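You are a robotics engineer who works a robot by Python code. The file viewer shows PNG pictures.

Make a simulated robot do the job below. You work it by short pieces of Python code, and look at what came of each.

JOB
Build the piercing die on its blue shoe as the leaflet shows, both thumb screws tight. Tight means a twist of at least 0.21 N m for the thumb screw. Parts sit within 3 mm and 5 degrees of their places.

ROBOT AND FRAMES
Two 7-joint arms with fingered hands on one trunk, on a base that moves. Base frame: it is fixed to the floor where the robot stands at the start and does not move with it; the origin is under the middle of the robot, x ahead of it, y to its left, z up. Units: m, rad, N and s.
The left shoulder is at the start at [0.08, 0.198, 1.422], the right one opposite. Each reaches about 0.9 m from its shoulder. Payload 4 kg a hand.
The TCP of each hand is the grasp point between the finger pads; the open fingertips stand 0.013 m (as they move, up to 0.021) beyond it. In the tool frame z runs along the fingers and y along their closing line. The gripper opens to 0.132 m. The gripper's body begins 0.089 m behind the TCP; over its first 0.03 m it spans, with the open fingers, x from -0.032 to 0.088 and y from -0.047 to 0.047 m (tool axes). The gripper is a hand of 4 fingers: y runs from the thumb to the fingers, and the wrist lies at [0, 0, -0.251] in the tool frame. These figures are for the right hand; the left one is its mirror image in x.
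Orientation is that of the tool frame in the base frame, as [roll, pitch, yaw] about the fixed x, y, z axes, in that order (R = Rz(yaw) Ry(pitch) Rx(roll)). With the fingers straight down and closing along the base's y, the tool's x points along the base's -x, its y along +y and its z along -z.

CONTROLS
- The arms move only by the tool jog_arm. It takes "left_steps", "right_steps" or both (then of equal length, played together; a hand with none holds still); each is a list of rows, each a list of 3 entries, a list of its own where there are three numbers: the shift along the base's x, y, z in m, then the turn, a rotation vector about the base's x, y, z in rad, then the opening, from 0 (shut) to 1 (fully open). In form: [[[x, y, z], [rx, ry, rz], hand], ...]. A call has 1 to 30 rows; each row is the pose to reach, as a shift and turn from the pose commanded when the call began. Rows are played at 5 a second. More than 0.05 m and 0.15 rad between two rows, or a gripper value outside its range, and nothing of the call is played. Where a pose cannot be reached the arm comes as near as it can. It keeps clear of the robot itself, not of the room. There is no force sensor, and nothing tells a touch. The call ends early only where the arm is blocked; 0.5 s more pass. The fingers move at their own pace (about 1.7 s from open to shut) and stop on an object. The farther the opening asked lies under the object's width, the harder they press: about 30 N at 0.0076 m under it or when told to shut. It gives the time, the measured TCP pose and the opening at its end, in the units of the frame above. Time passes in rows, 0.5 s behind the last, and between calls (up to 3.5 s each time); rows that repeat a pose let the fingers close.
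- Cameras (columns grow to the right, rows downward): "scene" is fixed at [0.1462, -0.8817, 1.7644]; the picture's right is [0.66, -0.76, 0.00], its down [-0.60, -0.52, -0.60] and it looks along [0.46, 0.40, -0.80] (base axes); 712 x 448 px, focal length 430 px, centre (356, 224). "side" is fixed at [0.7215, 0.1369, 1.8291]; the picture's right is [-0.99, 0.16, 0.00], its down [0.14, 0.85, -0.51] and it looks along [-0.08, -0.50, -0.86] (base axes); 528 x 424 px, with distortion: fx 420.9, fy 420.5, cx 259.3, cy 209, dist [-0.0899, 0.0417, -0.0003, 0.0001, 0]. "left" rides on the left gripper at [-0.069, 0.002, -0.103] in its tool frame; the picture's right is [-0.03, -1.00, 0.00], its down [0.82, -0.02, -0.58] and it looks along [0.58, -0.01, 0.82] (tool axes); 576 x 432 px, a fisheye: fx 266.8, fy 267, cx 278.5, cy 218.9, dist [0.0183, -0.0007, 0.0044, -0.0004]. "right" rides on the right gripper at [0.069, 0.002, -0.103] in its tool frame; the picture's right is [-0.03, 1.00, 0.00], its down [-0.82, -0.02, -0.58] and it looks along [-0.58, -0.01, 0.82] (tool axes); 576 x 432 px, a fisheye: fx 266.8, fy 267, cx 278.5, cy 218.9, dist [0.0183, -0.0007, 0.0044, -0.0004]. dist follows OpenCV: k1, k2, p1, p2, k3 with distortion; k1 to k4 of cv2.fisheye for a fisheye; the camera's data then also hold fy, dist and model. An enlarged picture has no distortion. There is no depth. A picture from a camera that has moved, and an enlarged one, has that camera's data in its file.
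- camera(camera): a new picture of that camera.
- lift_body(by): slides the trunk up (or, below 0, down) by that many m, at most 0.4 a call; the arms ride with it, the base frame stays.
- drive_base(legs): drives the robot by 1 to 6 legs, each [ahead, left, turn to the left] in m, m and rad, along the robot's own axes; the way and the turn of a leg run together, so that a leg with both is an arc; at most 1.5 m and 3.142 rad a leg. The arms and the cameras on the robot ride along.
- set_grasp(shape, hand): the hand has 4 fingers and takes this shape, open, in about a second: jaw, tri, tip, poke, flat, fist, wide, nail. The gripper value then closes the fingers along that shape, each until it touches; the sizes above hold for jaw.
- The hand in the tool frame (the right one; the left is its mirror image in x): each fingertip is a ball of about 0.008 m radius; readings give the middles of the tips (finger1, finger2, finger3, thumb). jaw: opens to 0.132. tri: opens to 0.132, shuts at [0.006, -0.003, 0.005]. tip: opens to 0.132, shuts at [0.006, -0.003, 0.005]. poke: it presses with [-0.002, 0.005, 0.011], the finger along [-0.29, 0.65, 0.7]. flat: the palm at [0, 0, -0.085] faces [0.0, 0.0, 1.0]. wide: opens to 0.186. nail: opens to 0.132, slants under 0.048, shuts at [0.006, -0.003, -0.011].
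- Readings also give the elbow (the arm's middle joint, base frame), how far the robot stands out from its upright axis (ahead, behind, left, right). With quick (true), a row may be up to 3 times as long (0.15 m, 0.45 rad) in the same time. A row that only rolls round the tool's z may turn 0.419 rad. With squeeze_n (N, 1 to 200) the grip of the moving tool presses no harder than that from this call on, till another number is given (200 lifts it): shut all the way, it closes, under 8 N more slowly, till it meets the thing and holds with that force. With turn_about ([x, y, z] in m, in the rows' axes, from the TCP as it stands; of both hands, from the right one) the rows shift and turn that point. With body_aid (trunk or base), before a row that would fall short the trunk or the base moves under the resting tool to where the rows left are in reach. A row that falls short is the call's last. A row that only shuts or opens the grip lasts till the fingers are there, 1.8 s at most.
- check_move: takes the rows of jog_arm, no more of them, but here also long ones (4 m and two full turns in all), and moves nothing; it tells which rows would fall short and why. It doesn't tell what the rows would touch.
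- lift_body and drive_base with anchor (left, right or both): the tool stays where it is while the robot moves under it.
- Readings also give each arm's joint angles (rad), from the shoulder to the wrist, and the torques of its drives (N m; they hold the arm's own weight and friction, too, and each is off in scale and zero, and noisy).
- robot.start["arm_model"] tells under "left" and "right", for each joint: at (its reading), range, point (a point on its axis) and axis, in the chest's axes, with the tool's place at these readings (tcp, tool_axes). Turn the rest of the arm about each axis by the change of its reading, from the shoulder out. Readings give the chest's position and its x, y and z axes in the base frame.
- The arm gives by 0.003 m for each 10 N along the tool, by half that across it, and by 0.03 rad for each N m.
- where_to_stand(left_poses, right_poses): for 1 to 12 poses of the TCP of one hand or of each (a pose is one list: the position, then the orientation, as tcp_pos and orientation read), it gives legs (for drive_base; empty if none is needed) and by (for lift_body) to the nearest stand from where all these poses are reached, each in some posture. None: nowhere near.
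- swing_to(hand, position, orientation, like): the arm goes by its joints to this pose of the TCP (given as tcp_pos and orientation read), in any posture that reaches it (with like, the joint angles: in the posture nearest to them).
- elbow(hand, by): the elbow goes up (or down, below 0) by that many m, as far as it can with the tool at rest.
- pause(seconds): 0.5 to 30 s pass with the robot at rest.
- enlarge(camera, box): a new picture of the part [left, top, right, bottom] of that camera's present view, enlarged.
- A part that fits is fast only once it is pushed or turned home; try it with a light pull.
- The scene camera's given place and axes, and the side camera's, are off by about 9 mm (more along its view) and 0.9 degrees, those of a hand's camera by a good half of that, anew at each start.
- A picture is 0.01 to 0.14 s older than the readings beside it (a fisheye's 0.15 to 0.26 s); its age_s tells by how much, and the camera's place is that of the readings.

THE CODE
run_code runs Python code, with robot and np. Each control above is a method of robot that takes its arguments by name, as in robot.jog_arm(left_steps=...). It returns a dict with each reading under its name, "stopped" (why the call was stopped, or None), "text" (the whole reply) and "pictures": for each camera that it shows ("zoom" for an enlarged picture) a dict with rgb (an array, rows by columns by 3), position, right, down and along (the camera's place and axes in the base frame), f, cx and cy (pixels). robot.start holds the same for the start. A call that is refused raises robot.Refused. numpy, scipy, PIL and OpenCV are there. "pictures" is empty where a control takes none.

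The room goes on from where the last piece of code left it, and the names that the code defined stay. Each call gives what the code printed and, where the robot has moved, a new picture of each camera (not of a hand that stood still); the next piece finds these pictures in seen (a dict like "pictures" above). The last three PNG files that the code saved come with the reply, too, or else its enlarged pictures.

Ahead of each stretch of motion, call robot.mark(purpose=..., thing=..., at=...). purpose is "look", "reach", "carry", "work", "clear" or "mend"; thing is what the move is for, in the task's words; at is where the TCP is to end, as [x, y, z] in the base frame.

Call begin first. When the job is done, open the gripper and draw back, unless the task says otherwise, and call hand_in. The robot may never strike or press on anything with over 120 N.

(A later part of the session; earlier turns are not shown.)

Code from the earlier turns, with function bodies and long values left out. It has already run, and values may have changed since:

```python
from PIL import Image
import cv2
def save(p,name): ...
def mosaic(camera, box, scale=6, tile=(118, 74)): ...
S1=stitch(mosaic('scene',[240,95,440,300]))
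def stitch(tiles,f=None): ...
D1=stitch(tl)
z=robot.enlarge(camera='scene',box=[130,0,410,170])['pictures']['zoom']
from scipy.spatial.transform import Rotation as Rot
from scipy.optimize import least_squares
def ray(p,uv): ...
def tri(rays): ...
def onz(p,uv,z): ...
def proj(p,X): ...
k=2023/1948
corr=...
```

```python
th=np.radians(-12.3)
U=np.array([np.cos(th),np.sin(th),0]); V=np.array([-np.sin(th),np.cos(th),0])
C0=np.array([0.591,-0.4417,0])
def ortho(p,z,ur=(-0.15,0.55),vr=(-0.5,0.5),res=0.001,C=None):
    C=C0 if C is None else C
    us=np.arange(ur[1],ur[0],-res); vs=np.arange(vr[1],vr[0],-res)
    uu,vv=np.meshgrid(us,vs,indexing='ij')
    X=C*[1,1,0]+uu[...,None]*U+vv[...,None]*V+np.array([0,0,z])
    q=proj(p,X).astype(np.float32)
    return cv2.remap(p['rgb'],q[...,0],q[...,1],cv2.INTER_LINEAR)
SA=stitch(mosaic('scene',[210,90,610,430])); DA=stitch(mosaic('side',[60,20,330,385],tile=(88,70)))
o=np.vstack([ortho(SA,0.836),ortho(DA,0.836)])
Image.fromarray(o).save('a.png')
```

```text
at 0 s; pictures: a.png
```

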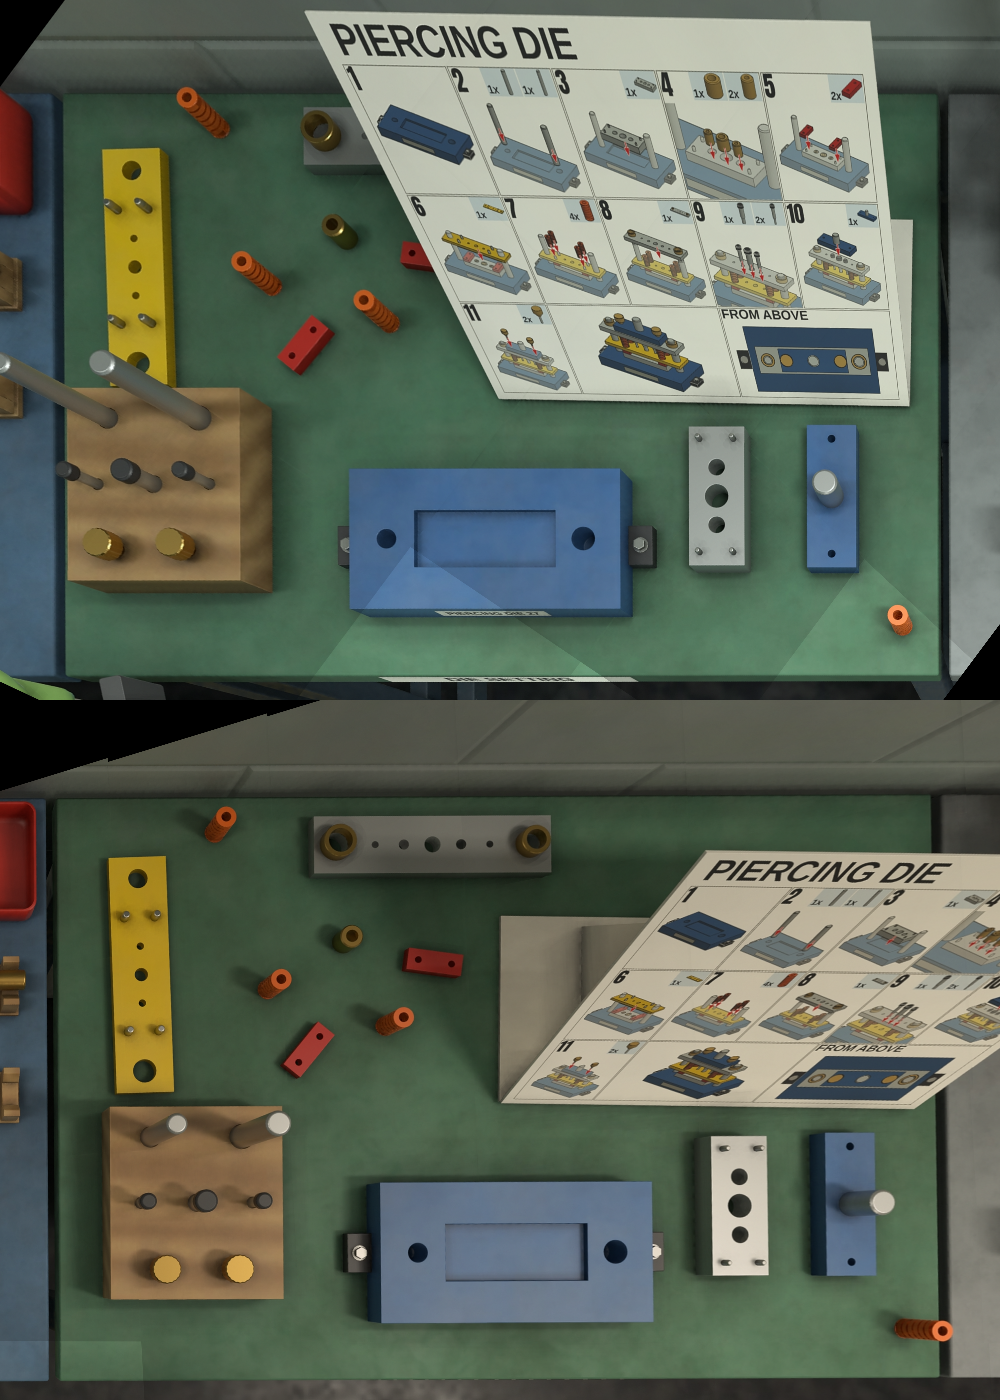

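```python
import time
z=robot.enlarge(camera='right',box=[0,0,576,260])['pictures']['zoom']; save(z,'a.png')
z=robot.enlarge(camera='scene',box=[0,120,440,448])['pictures']['zoom']; save(z,'b.png')
z=robot.enlarge(camera='side',box=[350,60,528,240])['pictures']['zoom']; save(z,'c.png')
for c,p in robot.start['pictures'].items(): print(c,{k:v for k,v in p.items() if k!='rgb'})
```

```text
scene {'position': array([ 0.1462, -0.8817,  1.7644]), 'right': array([ 0.6554, -0.7553,  0.    ]), 'down': array([-0.6016, -0.522 , -0.6047]), 'along': array([ 0.4567,  0.3963, -0.7964]), 'f': 430.4, 'cx': 356.0, 'cy': 224.0, 'age_s': 0.084}
right {'position': array([ 0.2829, -0.3407,  1.1363]), 'right': array([0.0247, 0.9997, 0.0004]), 'down': array([ 0.8165, -0.0204,  0.577 ]), 'along': array([ 0.5768, -0.0139, -0.8167]), 'f': 266.8, 'cx': 278.5, 'cy': 218.9, 'fy': 267.0, 'dist': array([ 0.0183, -0.0007,  0.0044, -0.0004]), 'model': 'fisheye', 'age_s': 0.22}
left {'position': array([0.4554, 0.0533, 1.1347]), 'right': array([ 0.0247, -0.9997,  0.0008]), 'down': array([-0.8158, -0.0197,  0.578 ]), 'along': array([-0.5779, -0.0149, -0.8161]), 'f': 266.8, 'cx': 278.5, 'cy': 218.9, 'fy': 267.0, 'dist': array([ 0.0183, -0.0007,  0.0044, -0.0004]), 'model': 'fisheye', 'age_s': 0.236}
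side {'position': array([0.7215, 0.1369, 1.8291]), 'right': array([-0.9872,  0.1593,  0.    ]), 'down': array([ 0.1374,  0.8514, -0.5062]), 'along': array([-0.0806, -0.4997, -0.8624]), 'f': 420.9, 'cx': 259.3, 'cy': 209.0, 'fy': 420.5, 'dist': array([-0.0899,  0.0417, -0.0003,  0.0001,  0.    ]), 'model': 'radial', 'age_s': 0.067}
at 0 s; pictures: a.png, b.png, c.png
```

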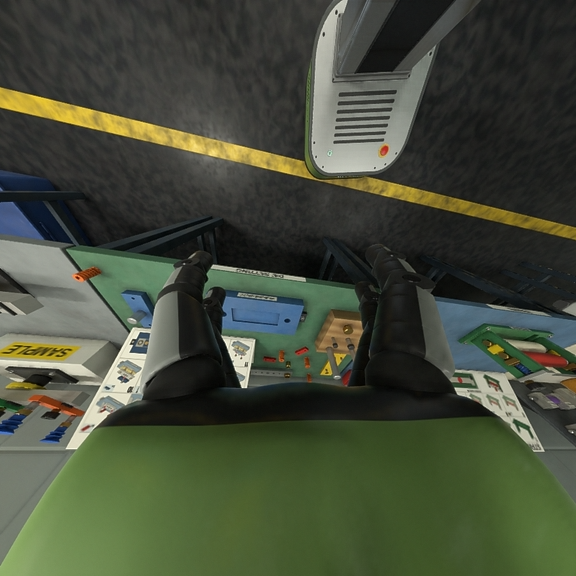

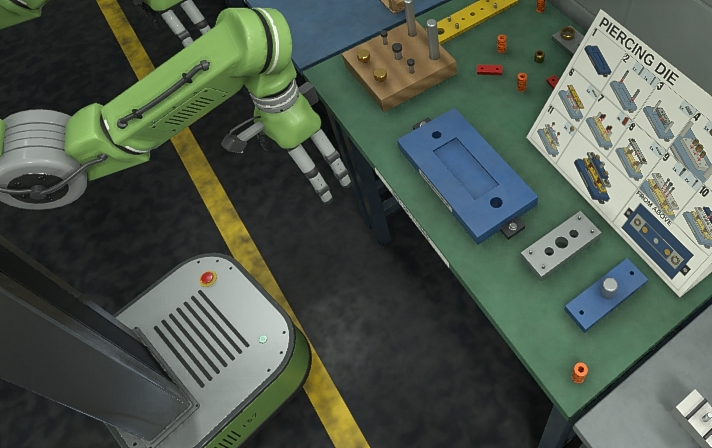

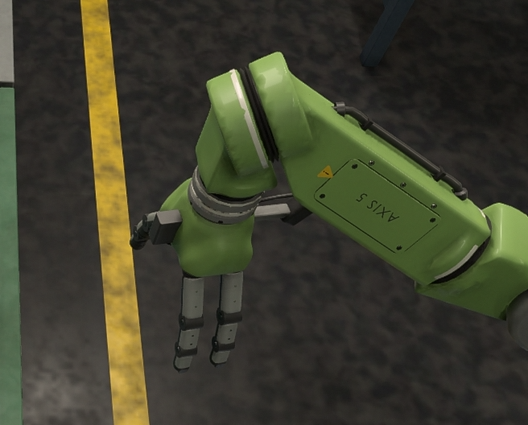

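```python
Hs=stitch(mosaic('scene',[150,130,270,270])); save(Hs,'a.png'); print(Hs['cx'],Hs['cy'],Hs['f'])
Hd=stitch(mosaic('side',[355,90,440,215],tile=(88,70))); save(Hd,'b.png'); print(Hd['cx'],Hd['cy'],Hd['f'])
```

```text
1243.0 567.9 2596.8
-547.6760791366905 710.1116624040919 2397.7
at 0 s; pictures: a.png, b.png
```

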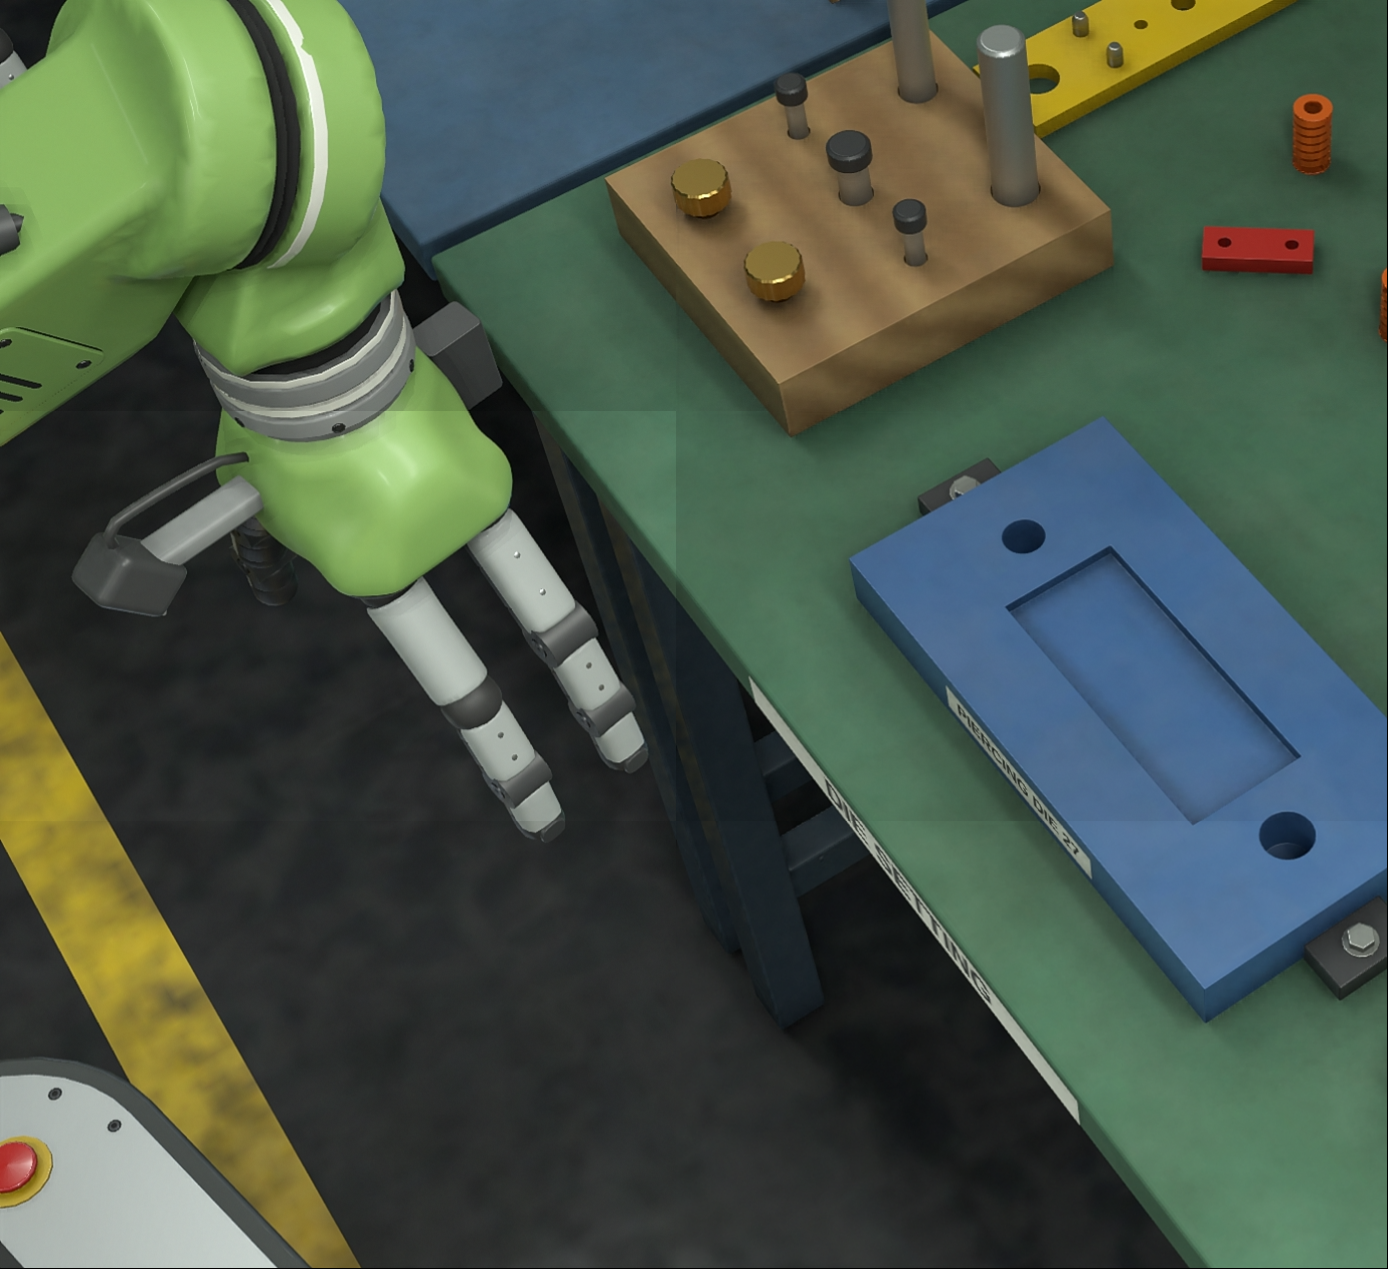

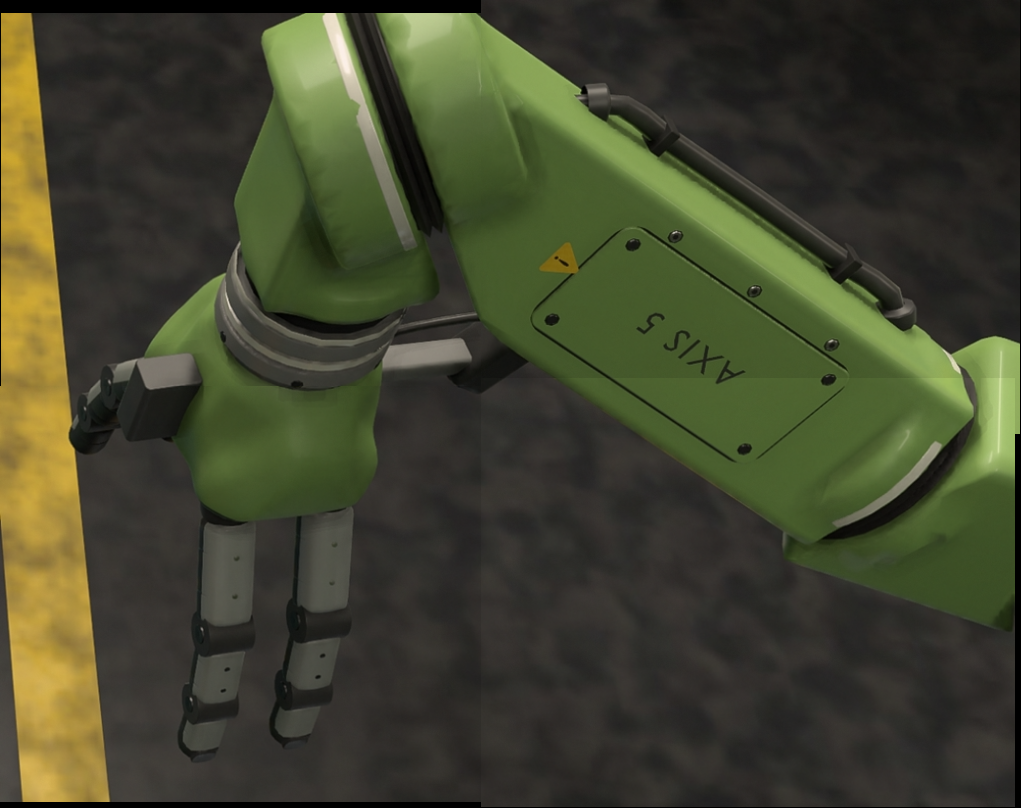

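```python
def Rof(o): return Rot.from_euler('xyz',o).as_matrix()
def pose(r,h): return np.array(r[h+'_tcp_pos']),Rof(r[h+'_orientation'])
def tips(r,h):
    p,R=pose(r,h); return p+np.array(r[h+'_fingertips'])@R.T
st=robot.start
T=tips(st,'right'); print(T); print(proj(Hs,T)); print(proj(Hd,T))
p,R=pose(st,'right')
for a,b in [((460,320),(165,375)),((470,385),(150,435))]:
    X,e=tri([ray(Hs,a),ray(Hd,b)]); print(X,R.T@(X-p),e)
print(proj(Hs,st['pictures']['right']['position']),proj(Hd,st['pictures']['right']['position']))
print(proj(Hs,tips(st,'left')))
```

```text
[[ 0.334  -0.2687  1.0274]
 [ 0.3703 -0.2686  1.0277]
 [ 0.369  -0.4171  1.0278]
 [ 0.3337 -0.4165  1.0273]]
[[279.027  603.9157]
 [362.1384 541.8735]
 [633.1875 772.873 ]
 [550.5807 840.7989]]
[[276.107  729.0178]
 [185.8083 741.7515]
 [ 77.4599 434.4451]
 [159.4846 425.5683]]
[ 0.3977 -0.3391  1.1715] [-0.046   0.0035 -0.139 ] [np.float64(0.0031051700076995675), np.float64(0.0031051700076994903)]
[ 0.3955 -0.3359  1.1407] [-0.0438  0.0067 -0.1082] [np.float64(0.0026165834797527905), np.float64(0.002616583479752923)]
[176.8602 618.6008] [434.2749 390.419 ]
[[-151.4404   16.8057]
 [-228.1919   60.3227]
 [ -30.4456  228.3906]
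 [  48.5629  178.8221]]
at 0 s; pictures: none, as the robot has not moved
```

```python
def uv(X): 
    X=np.array(X,float); d=X-C0; return np.array([d@U,d@V,X[2]])
def W(u,v,z): return C0+u*U+v*V+np.array([0,0,z])
def fray(p,px):
    # ray for a raw picture (fisheye or radial)
    K=np.array([[p['f'],0,p['cx']],[0,p.get('fy',p['f']),p['cy']],[0,0,1]])
    pt=np.array(px,float).reshape(1,1,2)
    if p.get('model')=='fisheye': n=cv2.fisheye.undistortPoints(pt,K,np.array(p['dist']))[0,0]
    elif p.get('model')=='radial': n=cv2.undistortPoints(pt,K,np.array(p['dist']))[0,0]
    else: n=np.array([(px[0]-p['cx'])/p['f'],(px[1]-p['cy'])/p['f']])
    d=p['along']+p['right']*n[0]+p['down']*n[1]
    return np.array(p['position']),d/np.linalg.norm(d)
def fz(p,px,z):
    o,d=fray(p,px); return o+d*(z-o[2])/d[2]
print('left leg foot',uv(onz(S1,(245,1238),0)),uv(onz(S1,(280,1215),0)))
pr=st['pictures']['right']
for px in [(163,98),(150,100),(345,128),(357,128),(148,170)]: print(px,uv(fz(pr,px,0)))
ps=st['pictures']['scene']; pd=st['pictures']['side']
for a,b in [((152,323),(428,412)),((192,368),(405,341))]: print('base top',tri([fray(ps,a),fray(pd,b)]))
pl=st['pictures']['left']
for px in [(290,124),(230,175),(354,175),(252,198),(326,198)]: print('base',px,fz(pl,px,0.3))
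AM=st['arm_model']
def fk(h,q,full=False):
    m=AM[h]; R=np.eye(3); t=np.zeros(3); pts=[]; axs=[]
    for i in range(7):
        a=np.array(m['axis'][i]); a=a/np.linalg.norm(a); p=np.array(m['point'][i])
        pts.append(R@p+t); axs.append(R@a)
        Ri=Rot.from_rotvec(a*(q[i]-m['at'][i])).as_matrix()
        t=R@(p-Ri@p)+t; R=R@Ri
    P=R@np.array(m['tcp'])+t; Rt=R@np.array(m['tool_axes']).T
    return (P,Rt,np.array(pts),np.array(axs)) if full else (P,Rt)
print(fk('right',st['right_joint angles']))
print('robot in bench frame',uv([0,0,0]))
```

```text
left leg foot [-0.0728  0.4062  0.    ] [-0.0417  0.407   0.    ]
(163, 98) [-0.0736 -0.4323  0.    ]
(150, 100) [-0.0602 -0.4961  0.    ]
(345, 128) [-0.0707  0.3803  0.    ]
(357, 128) [-0.0843  0.4339  0.    ]
(148, 170) [ 0.2949 -0.5125  0.    ]
base top (array([0.1513, 0.1196, 0.2958]), [np.float64(0.008406912107383594), np.float64(0.008406912107383643)])
base top (array([ 0.1487, -0.1239,  0.287 ]), [np.float64(0.006947063971551527), np.float64(0.006947063971551456)])
base (290, 124) [0.233  0.0107 0.3   ]
base (230, 175) [0.0479 0.212  0.3   ]
base (354, 175) [ 0.0611 -0.2246  0.3   ]
base (252, 198) [-0.0446  0.137   0.3   ]
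base (326, 198) [-0.0374 -0.1341  0.3   ]
(array([ 0.3499, -0.341 , -0.3884]), array([[-1.    ,  0.0011,  0.0038],
       [ 0.0011,  1.    , -0.0011],
       [-0.0038, -0.0011, -1.    ]]))
robot in bench frame [-0.6715  0.3057  0.    ]
at 0 s; pictures: none, as the robot has not moved
```

```python
def Rdown(psi,tilt=0,tdir=0):
    # fingers down; psi: angle of tool x in the bench frame (deg, from U toward V); tilt: fingers lean toward bench direction tdir
    a=np.radians(psi)+th
    x=np.array([np.cos(a),np.sin(a),0]); z=np.array([0,0,-1.]); y=np.cross(z,x)
    R=np.stack([x,y,z],1)
    if tilt:
        b=np.radians(tdir)+th; d=np.array([np.cos(b),np.sin(b),0])
        R=Rot.from_rotvec(np.cross(z,d)*np.radians(tilt)).as_matrix()@R
    return R
def ik(h,P,R,chest,Rc,q0=None,w=0.003):
    Pc=Rc.T@(P-chest); Rt=Rc.T@R
    lo,hi=np.array(AM[h]['range']).T
    q0=np.array(AM[h]['at']) if q0 is None else np.array(q0)
    def res(q):
        p,r=fk(h,q); return np.r_[(p-Pc),0.2*Rot.from_matrix(r@Rt.T).as_rotvec(),w*(q-q0)*0.1]
    s=least_squares(res,np.clip(q0,lo+0.021,hi-0.021),bounds=(lo+0.02,hi-0.02))
    return s.x,np.linalg.norm(s.fun[:6])
Rc=Rot.from_euler('z',th).as_matrix()
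keys={'shoeLow':(0,0,0.87),'shoeHi':(0,0,1.06),'holeL':(0,0.096,1.06),'holeR':(0,-0.096,1.06),'pilA':(0.113,0.27,1.05),'pilB':(0.113,0.357,0.95),'screw':(-0.015,0.347,0.89),
'yellow':(0.277,0.36,0.845),'grey':(0.405,0.07,0.845),'greyUp':(0.405,0.07,0.95),'spr3':(0.42,0.285,0.86),'spr3up':(0.42,0.285,0.95),'bush':(0.31,0.155,0.85),'die':(0.05,-0.225,0.85),'top':(0.05,-0.335,0.85),'spr4':(-0.08,-0.40,0.86),'hid':(0.37,-0.28,0.85)}
for su in (-0.32,-0.27):
  for cz in (1.42,1.32,1.24):
    chest=W(su,0.06,cz); out=[]
    for n,kp in keys.items():
        s=''
        for h in ('left','right'):
            q,e=ik(h,W(*kp),Rdown(180 if h=='right' else 90),chest,Rc)
            s+=h[0].upper() if e<0.002 else '-'
        out.append(n+':'+s)
    print(su,cz,' '.join(out))
```

```text
-0.32 1.42 shoeLow:LR shoeHi:-R holeL:-R holeR:-R pilA:-R pilB:-R screw:-R yellow:-- grey:-- greyUp:-- spr3:-- spr3up:-- bush:-- die:LR top:-R spr4:-R hid:--
-0.32 1.32 shoeLow:-R shoeHi:-- holeL:-- holeR:-- pilA:-R pilB:-R screw:-R yellow:-- grey:-- greyUp:-- spr3:-- spr3up:-- bush:-- die:LR top:-R spr4:-R hid:--
-0.32 1.24 shoeLow:-R shoeHi:-- holeL:-- holeR:-- pilA:-R pilB:-R screw:-R yellow:-- grey:-- greyUp:-- spr3:-- spr3up:-- bush:-R die:LR top:-R spr4:-R hid:-R
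-0.27 1.42 shoeLow:LR shoeHi:-R holeL:-R holeR:-- pilA:-R pilB:-R screw:-R yellow:-- grey:-- greyUp:-- spr3:-- spr3up:-- bush:-- die:LR top:-R spr4:-R hid:--
-0.27 1.32 shoeLow:LR shoeHi:-- holeL:-- holeR:-- pilA:-R pilB:-R screw:-R yellow:-- grey:-- greyUp:-R spr3:-- spr3up:-- bush:-R die:LR top:-R spr4:-R hid:-R
-0.27 1.24 shoeLow:-R shoeHi:-- holeL:-- holeR:-- pilA:-R pilB:-R screw:-R yellow:-- grey:-R greyUp:-R spr3:-- spr3up:-- bush:-R die:LR top:-R spr4:-R hid:-R
at 0 s; pictures: none, as the robot has not moved
```

```python
def _rot(a,t): return Rot.from_rotvec(a*t).as_matrix()
def _sub1(a,p,q):
    p=p-a*(a@p); q=q-a*(a@q); return np.arctan2(a@np.cross(p,q),p@q)
def wrap(a): return (a+np.pi)%(2*np.pi)-np.pi
def ikall(h,P,R,chest,Rc,n=25):
    m=AM[h]; A=np.array(m['axis']); A=A/np.linalg.norm(A,axis=1)[:,None]; Pt=np.array(m['point']); at=np.array(m['at']); lo,hi=np.array(m['range']).T
    T0=np.array(m['tool_axes']).T; w0=Pt[5]; off=T0.T@(w0-np.array(m['tcp']))
    Pc=Rc.T@(P-chest); Rt=Rc.T@R; w=Pc+Rt@off
    d1=_sub1(A[0],w0-Pt[1],w-Pt[1]); R1=_rot(A[0],d1)
    wl=R1.T@(w-Pt[1])+Pt[1]
    sols=[]
    for q2 in np.linspace(lo[1],hi[1],n*2):
        d2=q2-at[1]; R2=_rot(A[1],d2); w2=R2.T@(wl-Pt[1])+Pt[1]
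        a=Pt[3]-Pt[2]; b=w0-Pt[3]; D=np.linalg.norm(w2-Pt[2]); la,lb=np.linalg.norm(a),np.linalg.norm(b)
        c=(D*D-la*la-lb*lb)/(2*la*lb)
        if abs(c)>1: continue
        cur=_sub1(A[3],a,b)
        for s in (1,-1):
            d4=wrap(s*np.arccos(c)-cur); R4=_rot(A[3],d4)
            d3=_sub1(A[2],a+R4@b,w2-Pt[2])
            q=at[:4]+np.array([d1,d2,d3,d4])
            if (q<lo[:4]).any() or (q>hi[:4]).any(): continue
            Ra=R1@R2@_rot(A[2],d3)@R4; Rw=Ra.T@Rt@T0.T
            p=A[6]; t=Rw@A[6]; w1,w2_=A[4],A[5]; g=w1@w2_
            al=(g*(w2_@p)-w1@t)/(g*g-1); be=(g*(w1@t)-w2_@p)/(g*g-1); cr=np.cross(w1,w2_)
            g2=(1-al*al-be*be-2*al*be*g)/(cr@cr)
            if g2<0: continue
            for s2 in (1,-1):
                z=al*w1+be*w2_+s2*np.sqrt(g2)*cr
                d6=_sub1(w2_,p,z); d5=_sub1(w1,z,t)
                R7=(_rot(w1,d5)@_rot(w2_,d6)).T@Rw; d7=Rot.from_matrix(R7).as_rotvec()@A[6]
                qq=np.r_[q,wrap(at[4:]+np.array([d5,d6,d7]))]
                if (qq[:6]<lo[:6]).any() or (qq[:6]>hi[:6]).any() or qq[5]<0: continue
                sols.append(qq)
    return np.array(sols)
def margin(h,S):
    if len(S)==0: return -1
    lo,hi=np.array(AM[h]['range']).T
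    return np.minimum(S-lo,hi-S)[:,:6].min(1).max()
for su in (-0.34,-0.30,-0.26):
  for cz in (1.425,1.33,1.24):
    chest=W(su,0.06,cz); out=[]
    for n,kp in keys.items():
        s=''
        for h in ('left','right'):
            mg=margin(h,ikall(h,W(*kp),Rdown(180),chest,Rc,n=12)); s+=h[0].upper() if mg>0.1 else (h[0] if mg>0 else '-')
        out.append(n+':'+s)
    print(su,cz,' '.join(out))
```

```text
-0.34 1.425 shoeLow:LR shoeHi:lR holeL:lr holeR:LR pilA:LR pilB:L- screw:LR yellow:L- grey:-- greyUp:-- spr3:-- spr3up:-- bush:-- die:-R top:-R spr4:-R hid:--
-0.34 1.33 shoeLow:LR shoeHi:-- holeL:-- holeR:-- pilA:-R pilB:LR screw:LR yellow:L- grey:-- greyUp:-- spr3:-- spr3up:-- bush:L- die:LR top:-R spr4:-R hid:--
-0.34 1.24 shoeLow:lR shoeHi:-- holeL:-- holeR:-- pilA:-- pilB:-R screw:-R yellow:L- grey:-- greyUp:-- spr3:-- spr3up:-- bush:L- die:LR top:-R spr4:-R hid:--
-0.3 1.425 shoeLow:LR shoeHi:lr holeL:lr holeR:L- pilA:lR pilB:LR screw:LR yellow:L- grey:-- greyUp:-- spr3:-- spr3up:-- bush:L- die:LR top:-R spr4:-R hid:--
-0.3 1.33 shoeLow:LR shoeHi:-- holeL:-- holeR:-- pilA:-- pilB:LR screw:LR yellow:L- grey:-- greyUp:-- spr3:-- spr3up:-- bush:L- die:LR top:-R spr4:-R hid:--
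-0.3 1.24 shoeLow:lR shoeHi:-- holeL:-- holeR:-- pilA:-- pilB:-R screw:-R yellow:L- grey:-- greyUp:-- spr3:-- spr3up:L- bush:LR die:LR top:-R spr4:-R hid:-R
-0.26 1.425 shoeLow:LR shoeHi:-- holeL:-R holeR:l- pilA:LR pilB:LR screw:LR yellow:L- grey:-- greyUp:-- spr3:-- spr3up:L- bush:L- die:LR top:-R spr4:-R hid:--
-0.26 1.33 shoeLow:LR shoeHi:-- holeL:-- holeR:-- pilA:-- pilB:lR screw:LR yellow:L- grey:-- greyUp:LR spr3:L- spr3up:L- bush:LR die:LR top:-R spr4:-R hid:-R
-0.26 1.24 shoeLow:l- shoeHi:-- holeL:-- holeR:-- pilA:-- pilB:-R screw:-R yellow:L- grey:LR greyUp:LR spr3:L- spr3up:L- bush:LR die:LR top:-R spr4:-R hid:-R
at 0 s; pictures: none, as the robot has not moved
```

```python
print('dz\\r',' '.join('%5.2f'%r for r in np.arange(0.2,0.68,0.04)))
for dz in np.arange(-0.25,-0.66,-0.04):
    row=[]
    for r_ in np.arange(0.2,0.68,0.04):
        P=np.array([0.0783+r_,-0.1968,dz]); R=Rof([np.pi,0,np.pi])
        row.append('%5.2f'%margin('right',ikall('right',P,R,np.zeros(3),np.eye(3),n=20)))
    print('%5.2f'%dz,' '.join(row))
```

```text
dz\r  0.20  0.24  0.28  0.32  0.36  0.40  0.44  0.48  0.52  0.56  0.60  0.64
-0.25 -1.00 -1.00 -1.00 -1.00 -1.00 -1.00 -1.00 -1.00 -1.00 -1.00  0.11  0.31
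-0.29 -1.00 -1.00 -1.00 -1.00 -1.00 -1.00 -1.00  0.09 -1.00  0.09  0.35  0.40
-0.33 -1.00 -1.00 -1.00 -1.00 -1.00  0.02  0.14  0.07  0.41  0.42  0.44  0.36
-0.37  0.00  0.09  0.07  0.11  0.17  0.17  0.26  0.39  0.43  0.50  0.54 -1.00
-0.41  0.15  0.17  0.26  0.25  0.26  0.32  0.41  0.53  0.55  0.53  0.44 -1.00
-0.45  0.26  0.34  0.37  0.45  0.46  0.51  0.55  0.56  0.54  0.50  0.35 -1.00
-0.49  0.43  0.43  0.51  0.56  0.56  0.54  0.56  0.55  0.49  0.38  0.21 -1.00
-0.53  0.51  0.56  0.55  0.56  0.56  0.56  0.51  0.45  0.38  0.28 -1.00 -1.00
-0.57  0.43  0.45  0.48  0.47  0.47  0.44  0.40  0.35  0.28  0.16 -1.00 -1.00
-0.61  0.33  0.36  0.37  0.37  0.36  0.34  0.31  0.26  0.18 -1.00 -1.00 -1.00
-0.65  0.25  0.27  0.28  0.28  0.27  0.25  0.22  0.16 -1.00 -1.00 -1.00 -1.00
at 0 s; pictures: none, as the robot has not moved
```

```python
tgt=W(-0.45,0.06,0); print(tgt)
# the way of an arc is given along the robot's own axes: use the mid heading
mid=Rot.from_euler('z',th/2).as_matrix()
leg=mid.T@tgt
robot.mark(purpose='reach',thing='guide pillars',at=list(W(0.075,0.11,1.03)))
r=robot.drive_base(legs=[[float(leg[0]),float(leg[1]),float(th)],[0.14,0,0]])
print(r['text']); b=r['robot x, y, heading']; print(uv([b[0],b[1],0]),np.degrees(b[2]))
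```

```text
[ 0.1641 -0.2872  0.    ]
time: 4.0
left_tcp_pos: [0.6864, -0.3474, 1.0334]
left_orientation: [3.141, 0.001, 2.929]
left_opening: 0.1319
left_shape: jaw
left_fingertips: [[-0.0183, 0.0741, 0.0042], [0.0176, 0.0736, 0.0041], [0.018, -0.0734, 0.0055], [-0.0183, -0.0736, 0.0049]]
left_joint angles: [-0.45, -0.59, 1.344, 1.276, 1.948, 2.749, -2.314]
left_joint torques: [2.86, 4.29, 11.46, 5.68, -0.17, -0.02, -0.05]
left_elbow: [0.4625, -0.1702, 1.1804]
right_tcp_pos: [0.571, -0.7232, 1.0319]
right_orientation: [3.14, 0.003, 2.928]
right_opening: 0.1317
right_shape: jaw
right_fingertips: [[0.0178, 0.0739, 0.0051], [-0.0185, 0.074, 0.0048], [-0.0174, -0.0745, 0.0047], [0.0179, -0.0739, 0.0052]]
right_joint angles: [0.49, -0.705, 1.325, 1.431, 1.881, 2.822, -0.178]
right_joint torques: [-1.89, 6.5, 13.11, 4.21, 0.02, 0.18, 0.2]
right_elbow: [0.3516, -0.5376, 1.176]
trunk travel left (down, up): [-0.828, 0.012]
robot x, y, heading: [0.303, -0.3154, -0.219]
stands out: [0.476, 0.275, 0.313, 0.425]
chest position: [0.3007, -0.3159, 1.4193]
chest axes: [[0.9773, -0.2117, 0.002], [0.2117, 0.9773, 0.0007], [-0.0021, -0.0003, 1.0]]
[-0.3083  0.062   0.    ] -12.547775713365029
at 4 s; pictures: scene, right, left, side
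```

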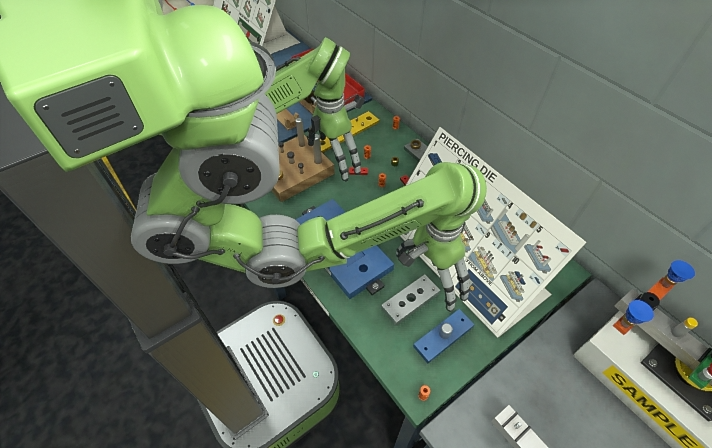

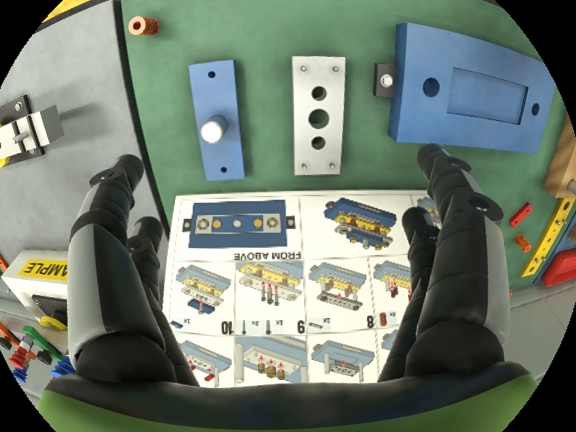

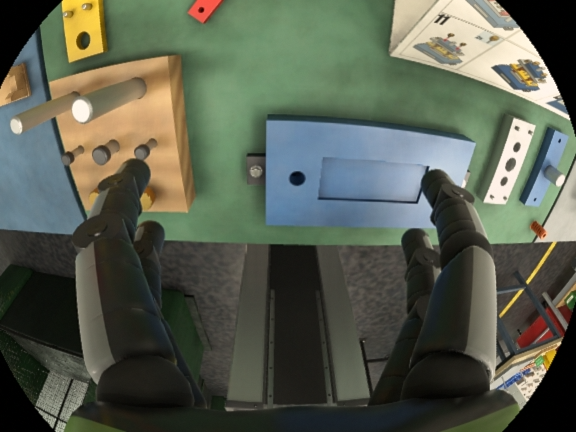

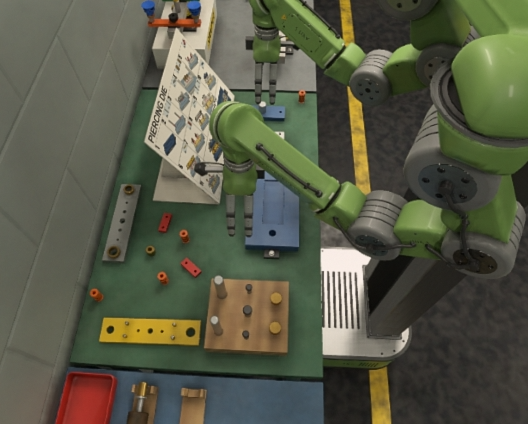

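```python
last=r
RAW={c:dict(p) for c,p in seen.items()}
def rawproj(p,X):
    v=np.array(X,float)-p['position']; c=np.array([v@p['right'],v@p['down'],v@p['along']])
    if p.get('model')=='fisheye':
        rr=np.hypot(c[0],c[1]); t=np.arctan2(rr,c[2]); k=p['dist']; td=t*(1+k[0]*t**2+k[1]*t**4+k[2]*t**6+k[3]*t**8)
        n=c[:2]/max(rr,1e-9)*td
    else:
        n=c[:2]/c[2]
        if p.get('model')=='radial':
            k=p['dist']; r2=n@n; n=n*(1+k[0]*r2+k[1]*r2*r2)
    return np.array([p['cx']+p['f']*n[0],p['cy']+p.get('fy',p['f'])*n[1]])
SIZE={'scene':(712,448),'side':(528,424),'left':(576,432),'right':(576,432)}
def refresh():
    for c in ('left','right'): RAW[c]=robot.camera(camera=c)['pictures'][c]
def zoomat(cam,X,mag=6):
    p=RAW[cam]; c=rawproj(p,X); w,h=SIZE[cam]
    bw,bh=(w/mag,h/mag) if cam in('scene','side') else (w/mag,w/mag)
    bw=min(bw,w);bh=min(bh,h)
    l=np.clip(c[0]-bw/2,0,w-bw); t=np.clip(c[1]-bh/2,0,h-bh)
    rr=robot.enlarge(camera=cam,box=[int(round(l)),int(round(t)),int(round(l+bw)),int(round(t+bh))])
    z=dict(rr['pictures']['zoom']); z['cam']=cam
    if cam in('left','right'): z['tcp']=pose(last,cam); z['shot']=(cam,last['time'])
    return z
def sheet(ims,name,cols=None,scale=1):
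    ims=[i['rgb'] if isinstance(i,dict) else i for i in ims]
    cols=cols or len(ims); h=max(i.shape[0] for i in ims); w=max(i.shape[1] for i in ims)
    rows=(len(ims)+cols-1)//cols; o=np.zeros((rows*h,cols*w,3),np.uint8)
    for n,i in enumerate(ims): o[n//cols*h:n//cols*h+i.shape[0],n%cols*w:n%cols*w+i.shape[1]]=i
    if scale!=1: o=cv2.resize(o,None,fx=scale,fy=scale,interpolation=cv2.INTER_AREA if scale<1 else cv2.INTER_CUBIC)
    Image.fromarray(o).save(name)
zs=[zoomat('left',W(0,0.096,0.863)),zoomat('left',W(0.113,0.27,0.92),4),zoomat('right',W(0,-0.096,0.863)),zoomat('right',W(0.05,-0.225,0.856),4)]
for z in zs: print({k:v for k,v in z.items() if k not in('rgb','tcp')},z['rgb'].shape)
print(robot.camera(camera='left').keys())
sheet(zs,'a.png',2)
```

```text
{'position': array([ 0.7544, -0.36  ,  1.1374]), 'right': array([-0.1859, -0.9825,  0.0005]), 'down': array([-0.8032,  0.1523,  0.5758]), 'along': array([-0.5658,  0.1066, -0.8175]), 'f': 1530.9, 'cx': 211.2, 'cy': 505.3, 'age_s': 0.222, 'cam': 'left', 'shot': ('left', 4.0)} (576, 576, 3)
{'position': array([ 0.7544, -0.36  ,  1.1374]), 'right': array([-0.1859, -0.9825,  0.0005]), 'down': array([-0.8032,  0.1523,  0.5758]), 'along': array([-0.5658,  0.1066, -0.8175]), 'f': 292.9, 'cx': 627.9, 'cy': 627.9, 'age_s': 0.222, 'cam': 'left', 'shot': ('left', 4.0)} (576, 576, 3)
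{'position': array([ 0.5024, -0.707 ,  1.1371]), 'right': array([0.2371, 0.9715, 0.0025]), 'down': array([ 0.7917, -0.1947,  0.5791]), 'along': array([ 0.5631, -0.1353, -0.8152]), 'f': 776.3, 'cx': -371.8, 'cy': 795.5, 'age_s': 0.207, 'cam': 'right', 'shot': ('right', 4.0)} (576, 576, 3)
{'position': array([ 0.5024, -0.707 ,  1.1371]), 'right': array([0.2371, 0.9715, 0.0025]), 'down': array([ 0.7917, -0.1947,  0.5791]), 'along': array([ 0.5631, -0.1353, -0.8152]), 'f': 845.5, 'cx': 87.2, 'cy': 636.0, 'age_s': 0.207, 'cam': 'right', 'shot': ('right', 4.0)} (576, 576, 3)
dict_keys(['stopped', 'text', 'taken', 'pictures'])
at 4 s; pictures: a.png
```

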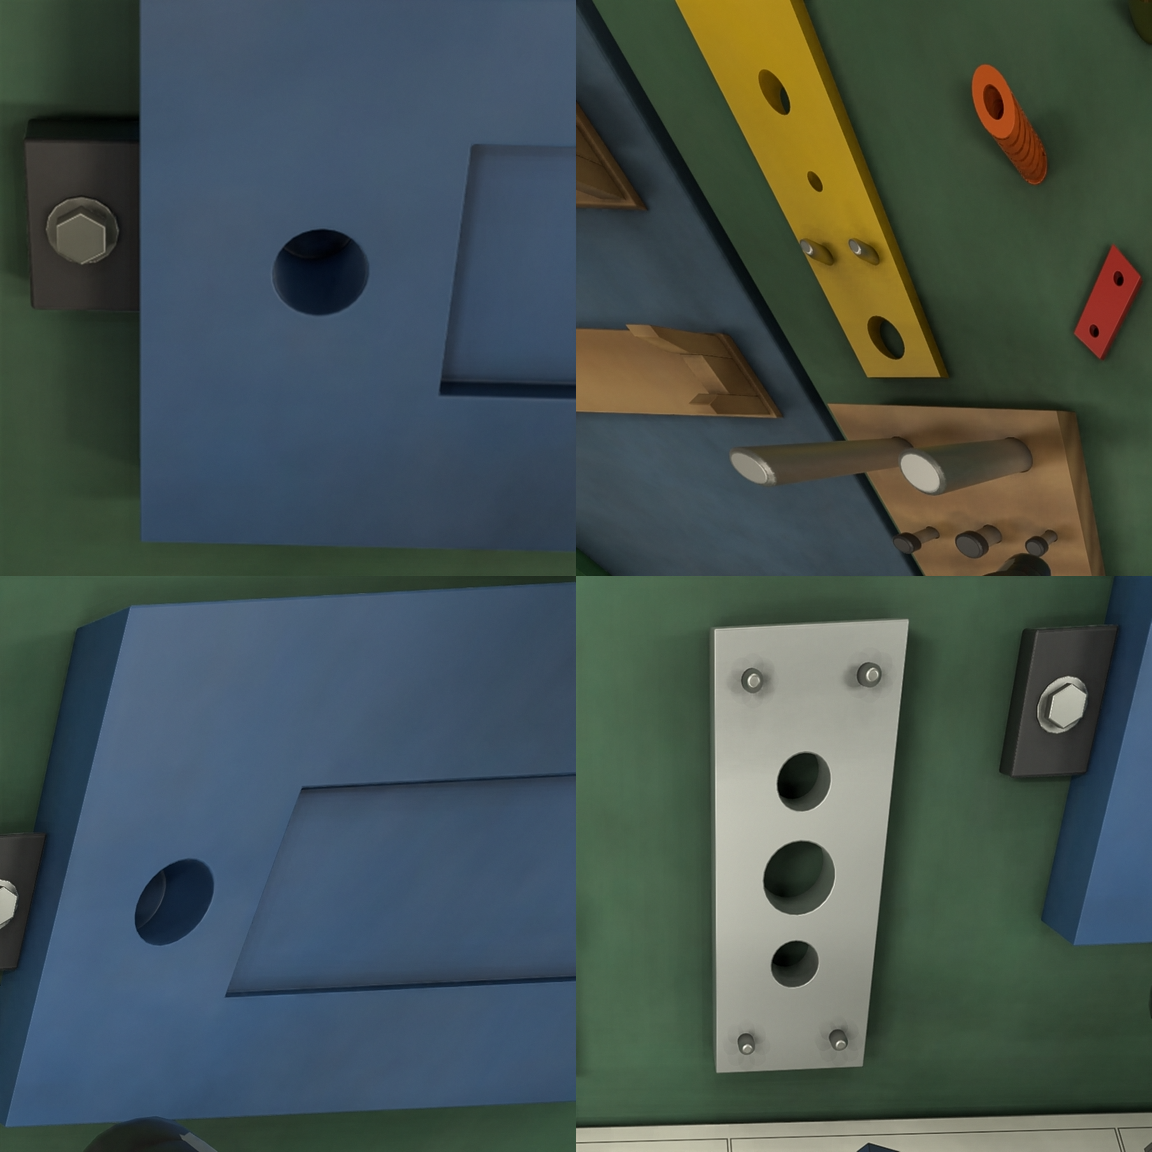

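```python
def Rcam(p): return np.stack([p['right'],p['down'],p['along']],1)
def orth(R):
    u_,_,v_=np.linalg.svd(R); return u_@v_
def Kof(p): return np.array([[p['f'],0,p['cx']-0.5],[0,p['f'],p['cy']-0.5],[0,0,1]])
def virt(tiles,Rv,f,cx,cy,w,h):
    Kv=np.array([[f,0,cx-0.5],[0,f,cy-0.5],[0,0,1]]); im=np.zeros((h,w,3),np.uint8)
    for z in tiles:
        Hm=Kof(z)@orth(Rcam(z)).T@Rv@np.linalg.inv(Kv)
        a=cv2.warpPerspective(z['rgb'],Hm,(w,h),flags=cv2.INTER_LINEAR|cv2.WARP_INVERSE_MAP)
        m=cv2.warpPerspective(np.full(z['rgb'].shape[:2],255,np.uint8),Hm,(w,h),flags=cv2.INTER_LINEAR|cv2.WARP_INVERSE_MAP)>254
        yy,xx=np.mgrid[:h,:w]; m&=(Hm[2,0]*xx+Hm[2,1]*yy+Hm[2,2])>0
        im[m]=a[m]
    d=dict(tiles[0]); d.update(rgb=im,f=f,cx=cx,cy=cy,right=Rv[:,0],down=Rv[:,1],along=Rv[:,2]); return d
RTOP=np.stack([-V,-U,np.array([0,0,-1.])],1)
def topview(cam,ur,vr,z,res=0.0004,step=0.07,mag=6):
    tiles=[]
    for u_ in np.arange(ur[0]+step/2,ur[1]+step/2,step):
        for v_ in np.arange(vr[0]+step/2,vr[1]+step/2,step):
            tiles.append(zoomat(cam,W(u_,v_,z),mag))
    tiles.sort(key=lambda t:t['f'])
    c=uv(tiles[0]['position']); f=(c[2]-z)/res
    return virt(tiles,RTOP,f,(vr[1]-c[1])/res,(ur[1]-c[0])/res,int((vr[1]-vr[0])/res),int((ur[1]-ur[0])/res))
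L0=topview('left',(-0.1,0.25),(-0.28,0.42),0.85,0.0005); R0=topview('right',(-0.13,0.16),(-0.44,0.16),0.85,0.0005)
sheet([L0,R0],'a.png',1)
```

```text
at 4 s; pictures: a.png
```

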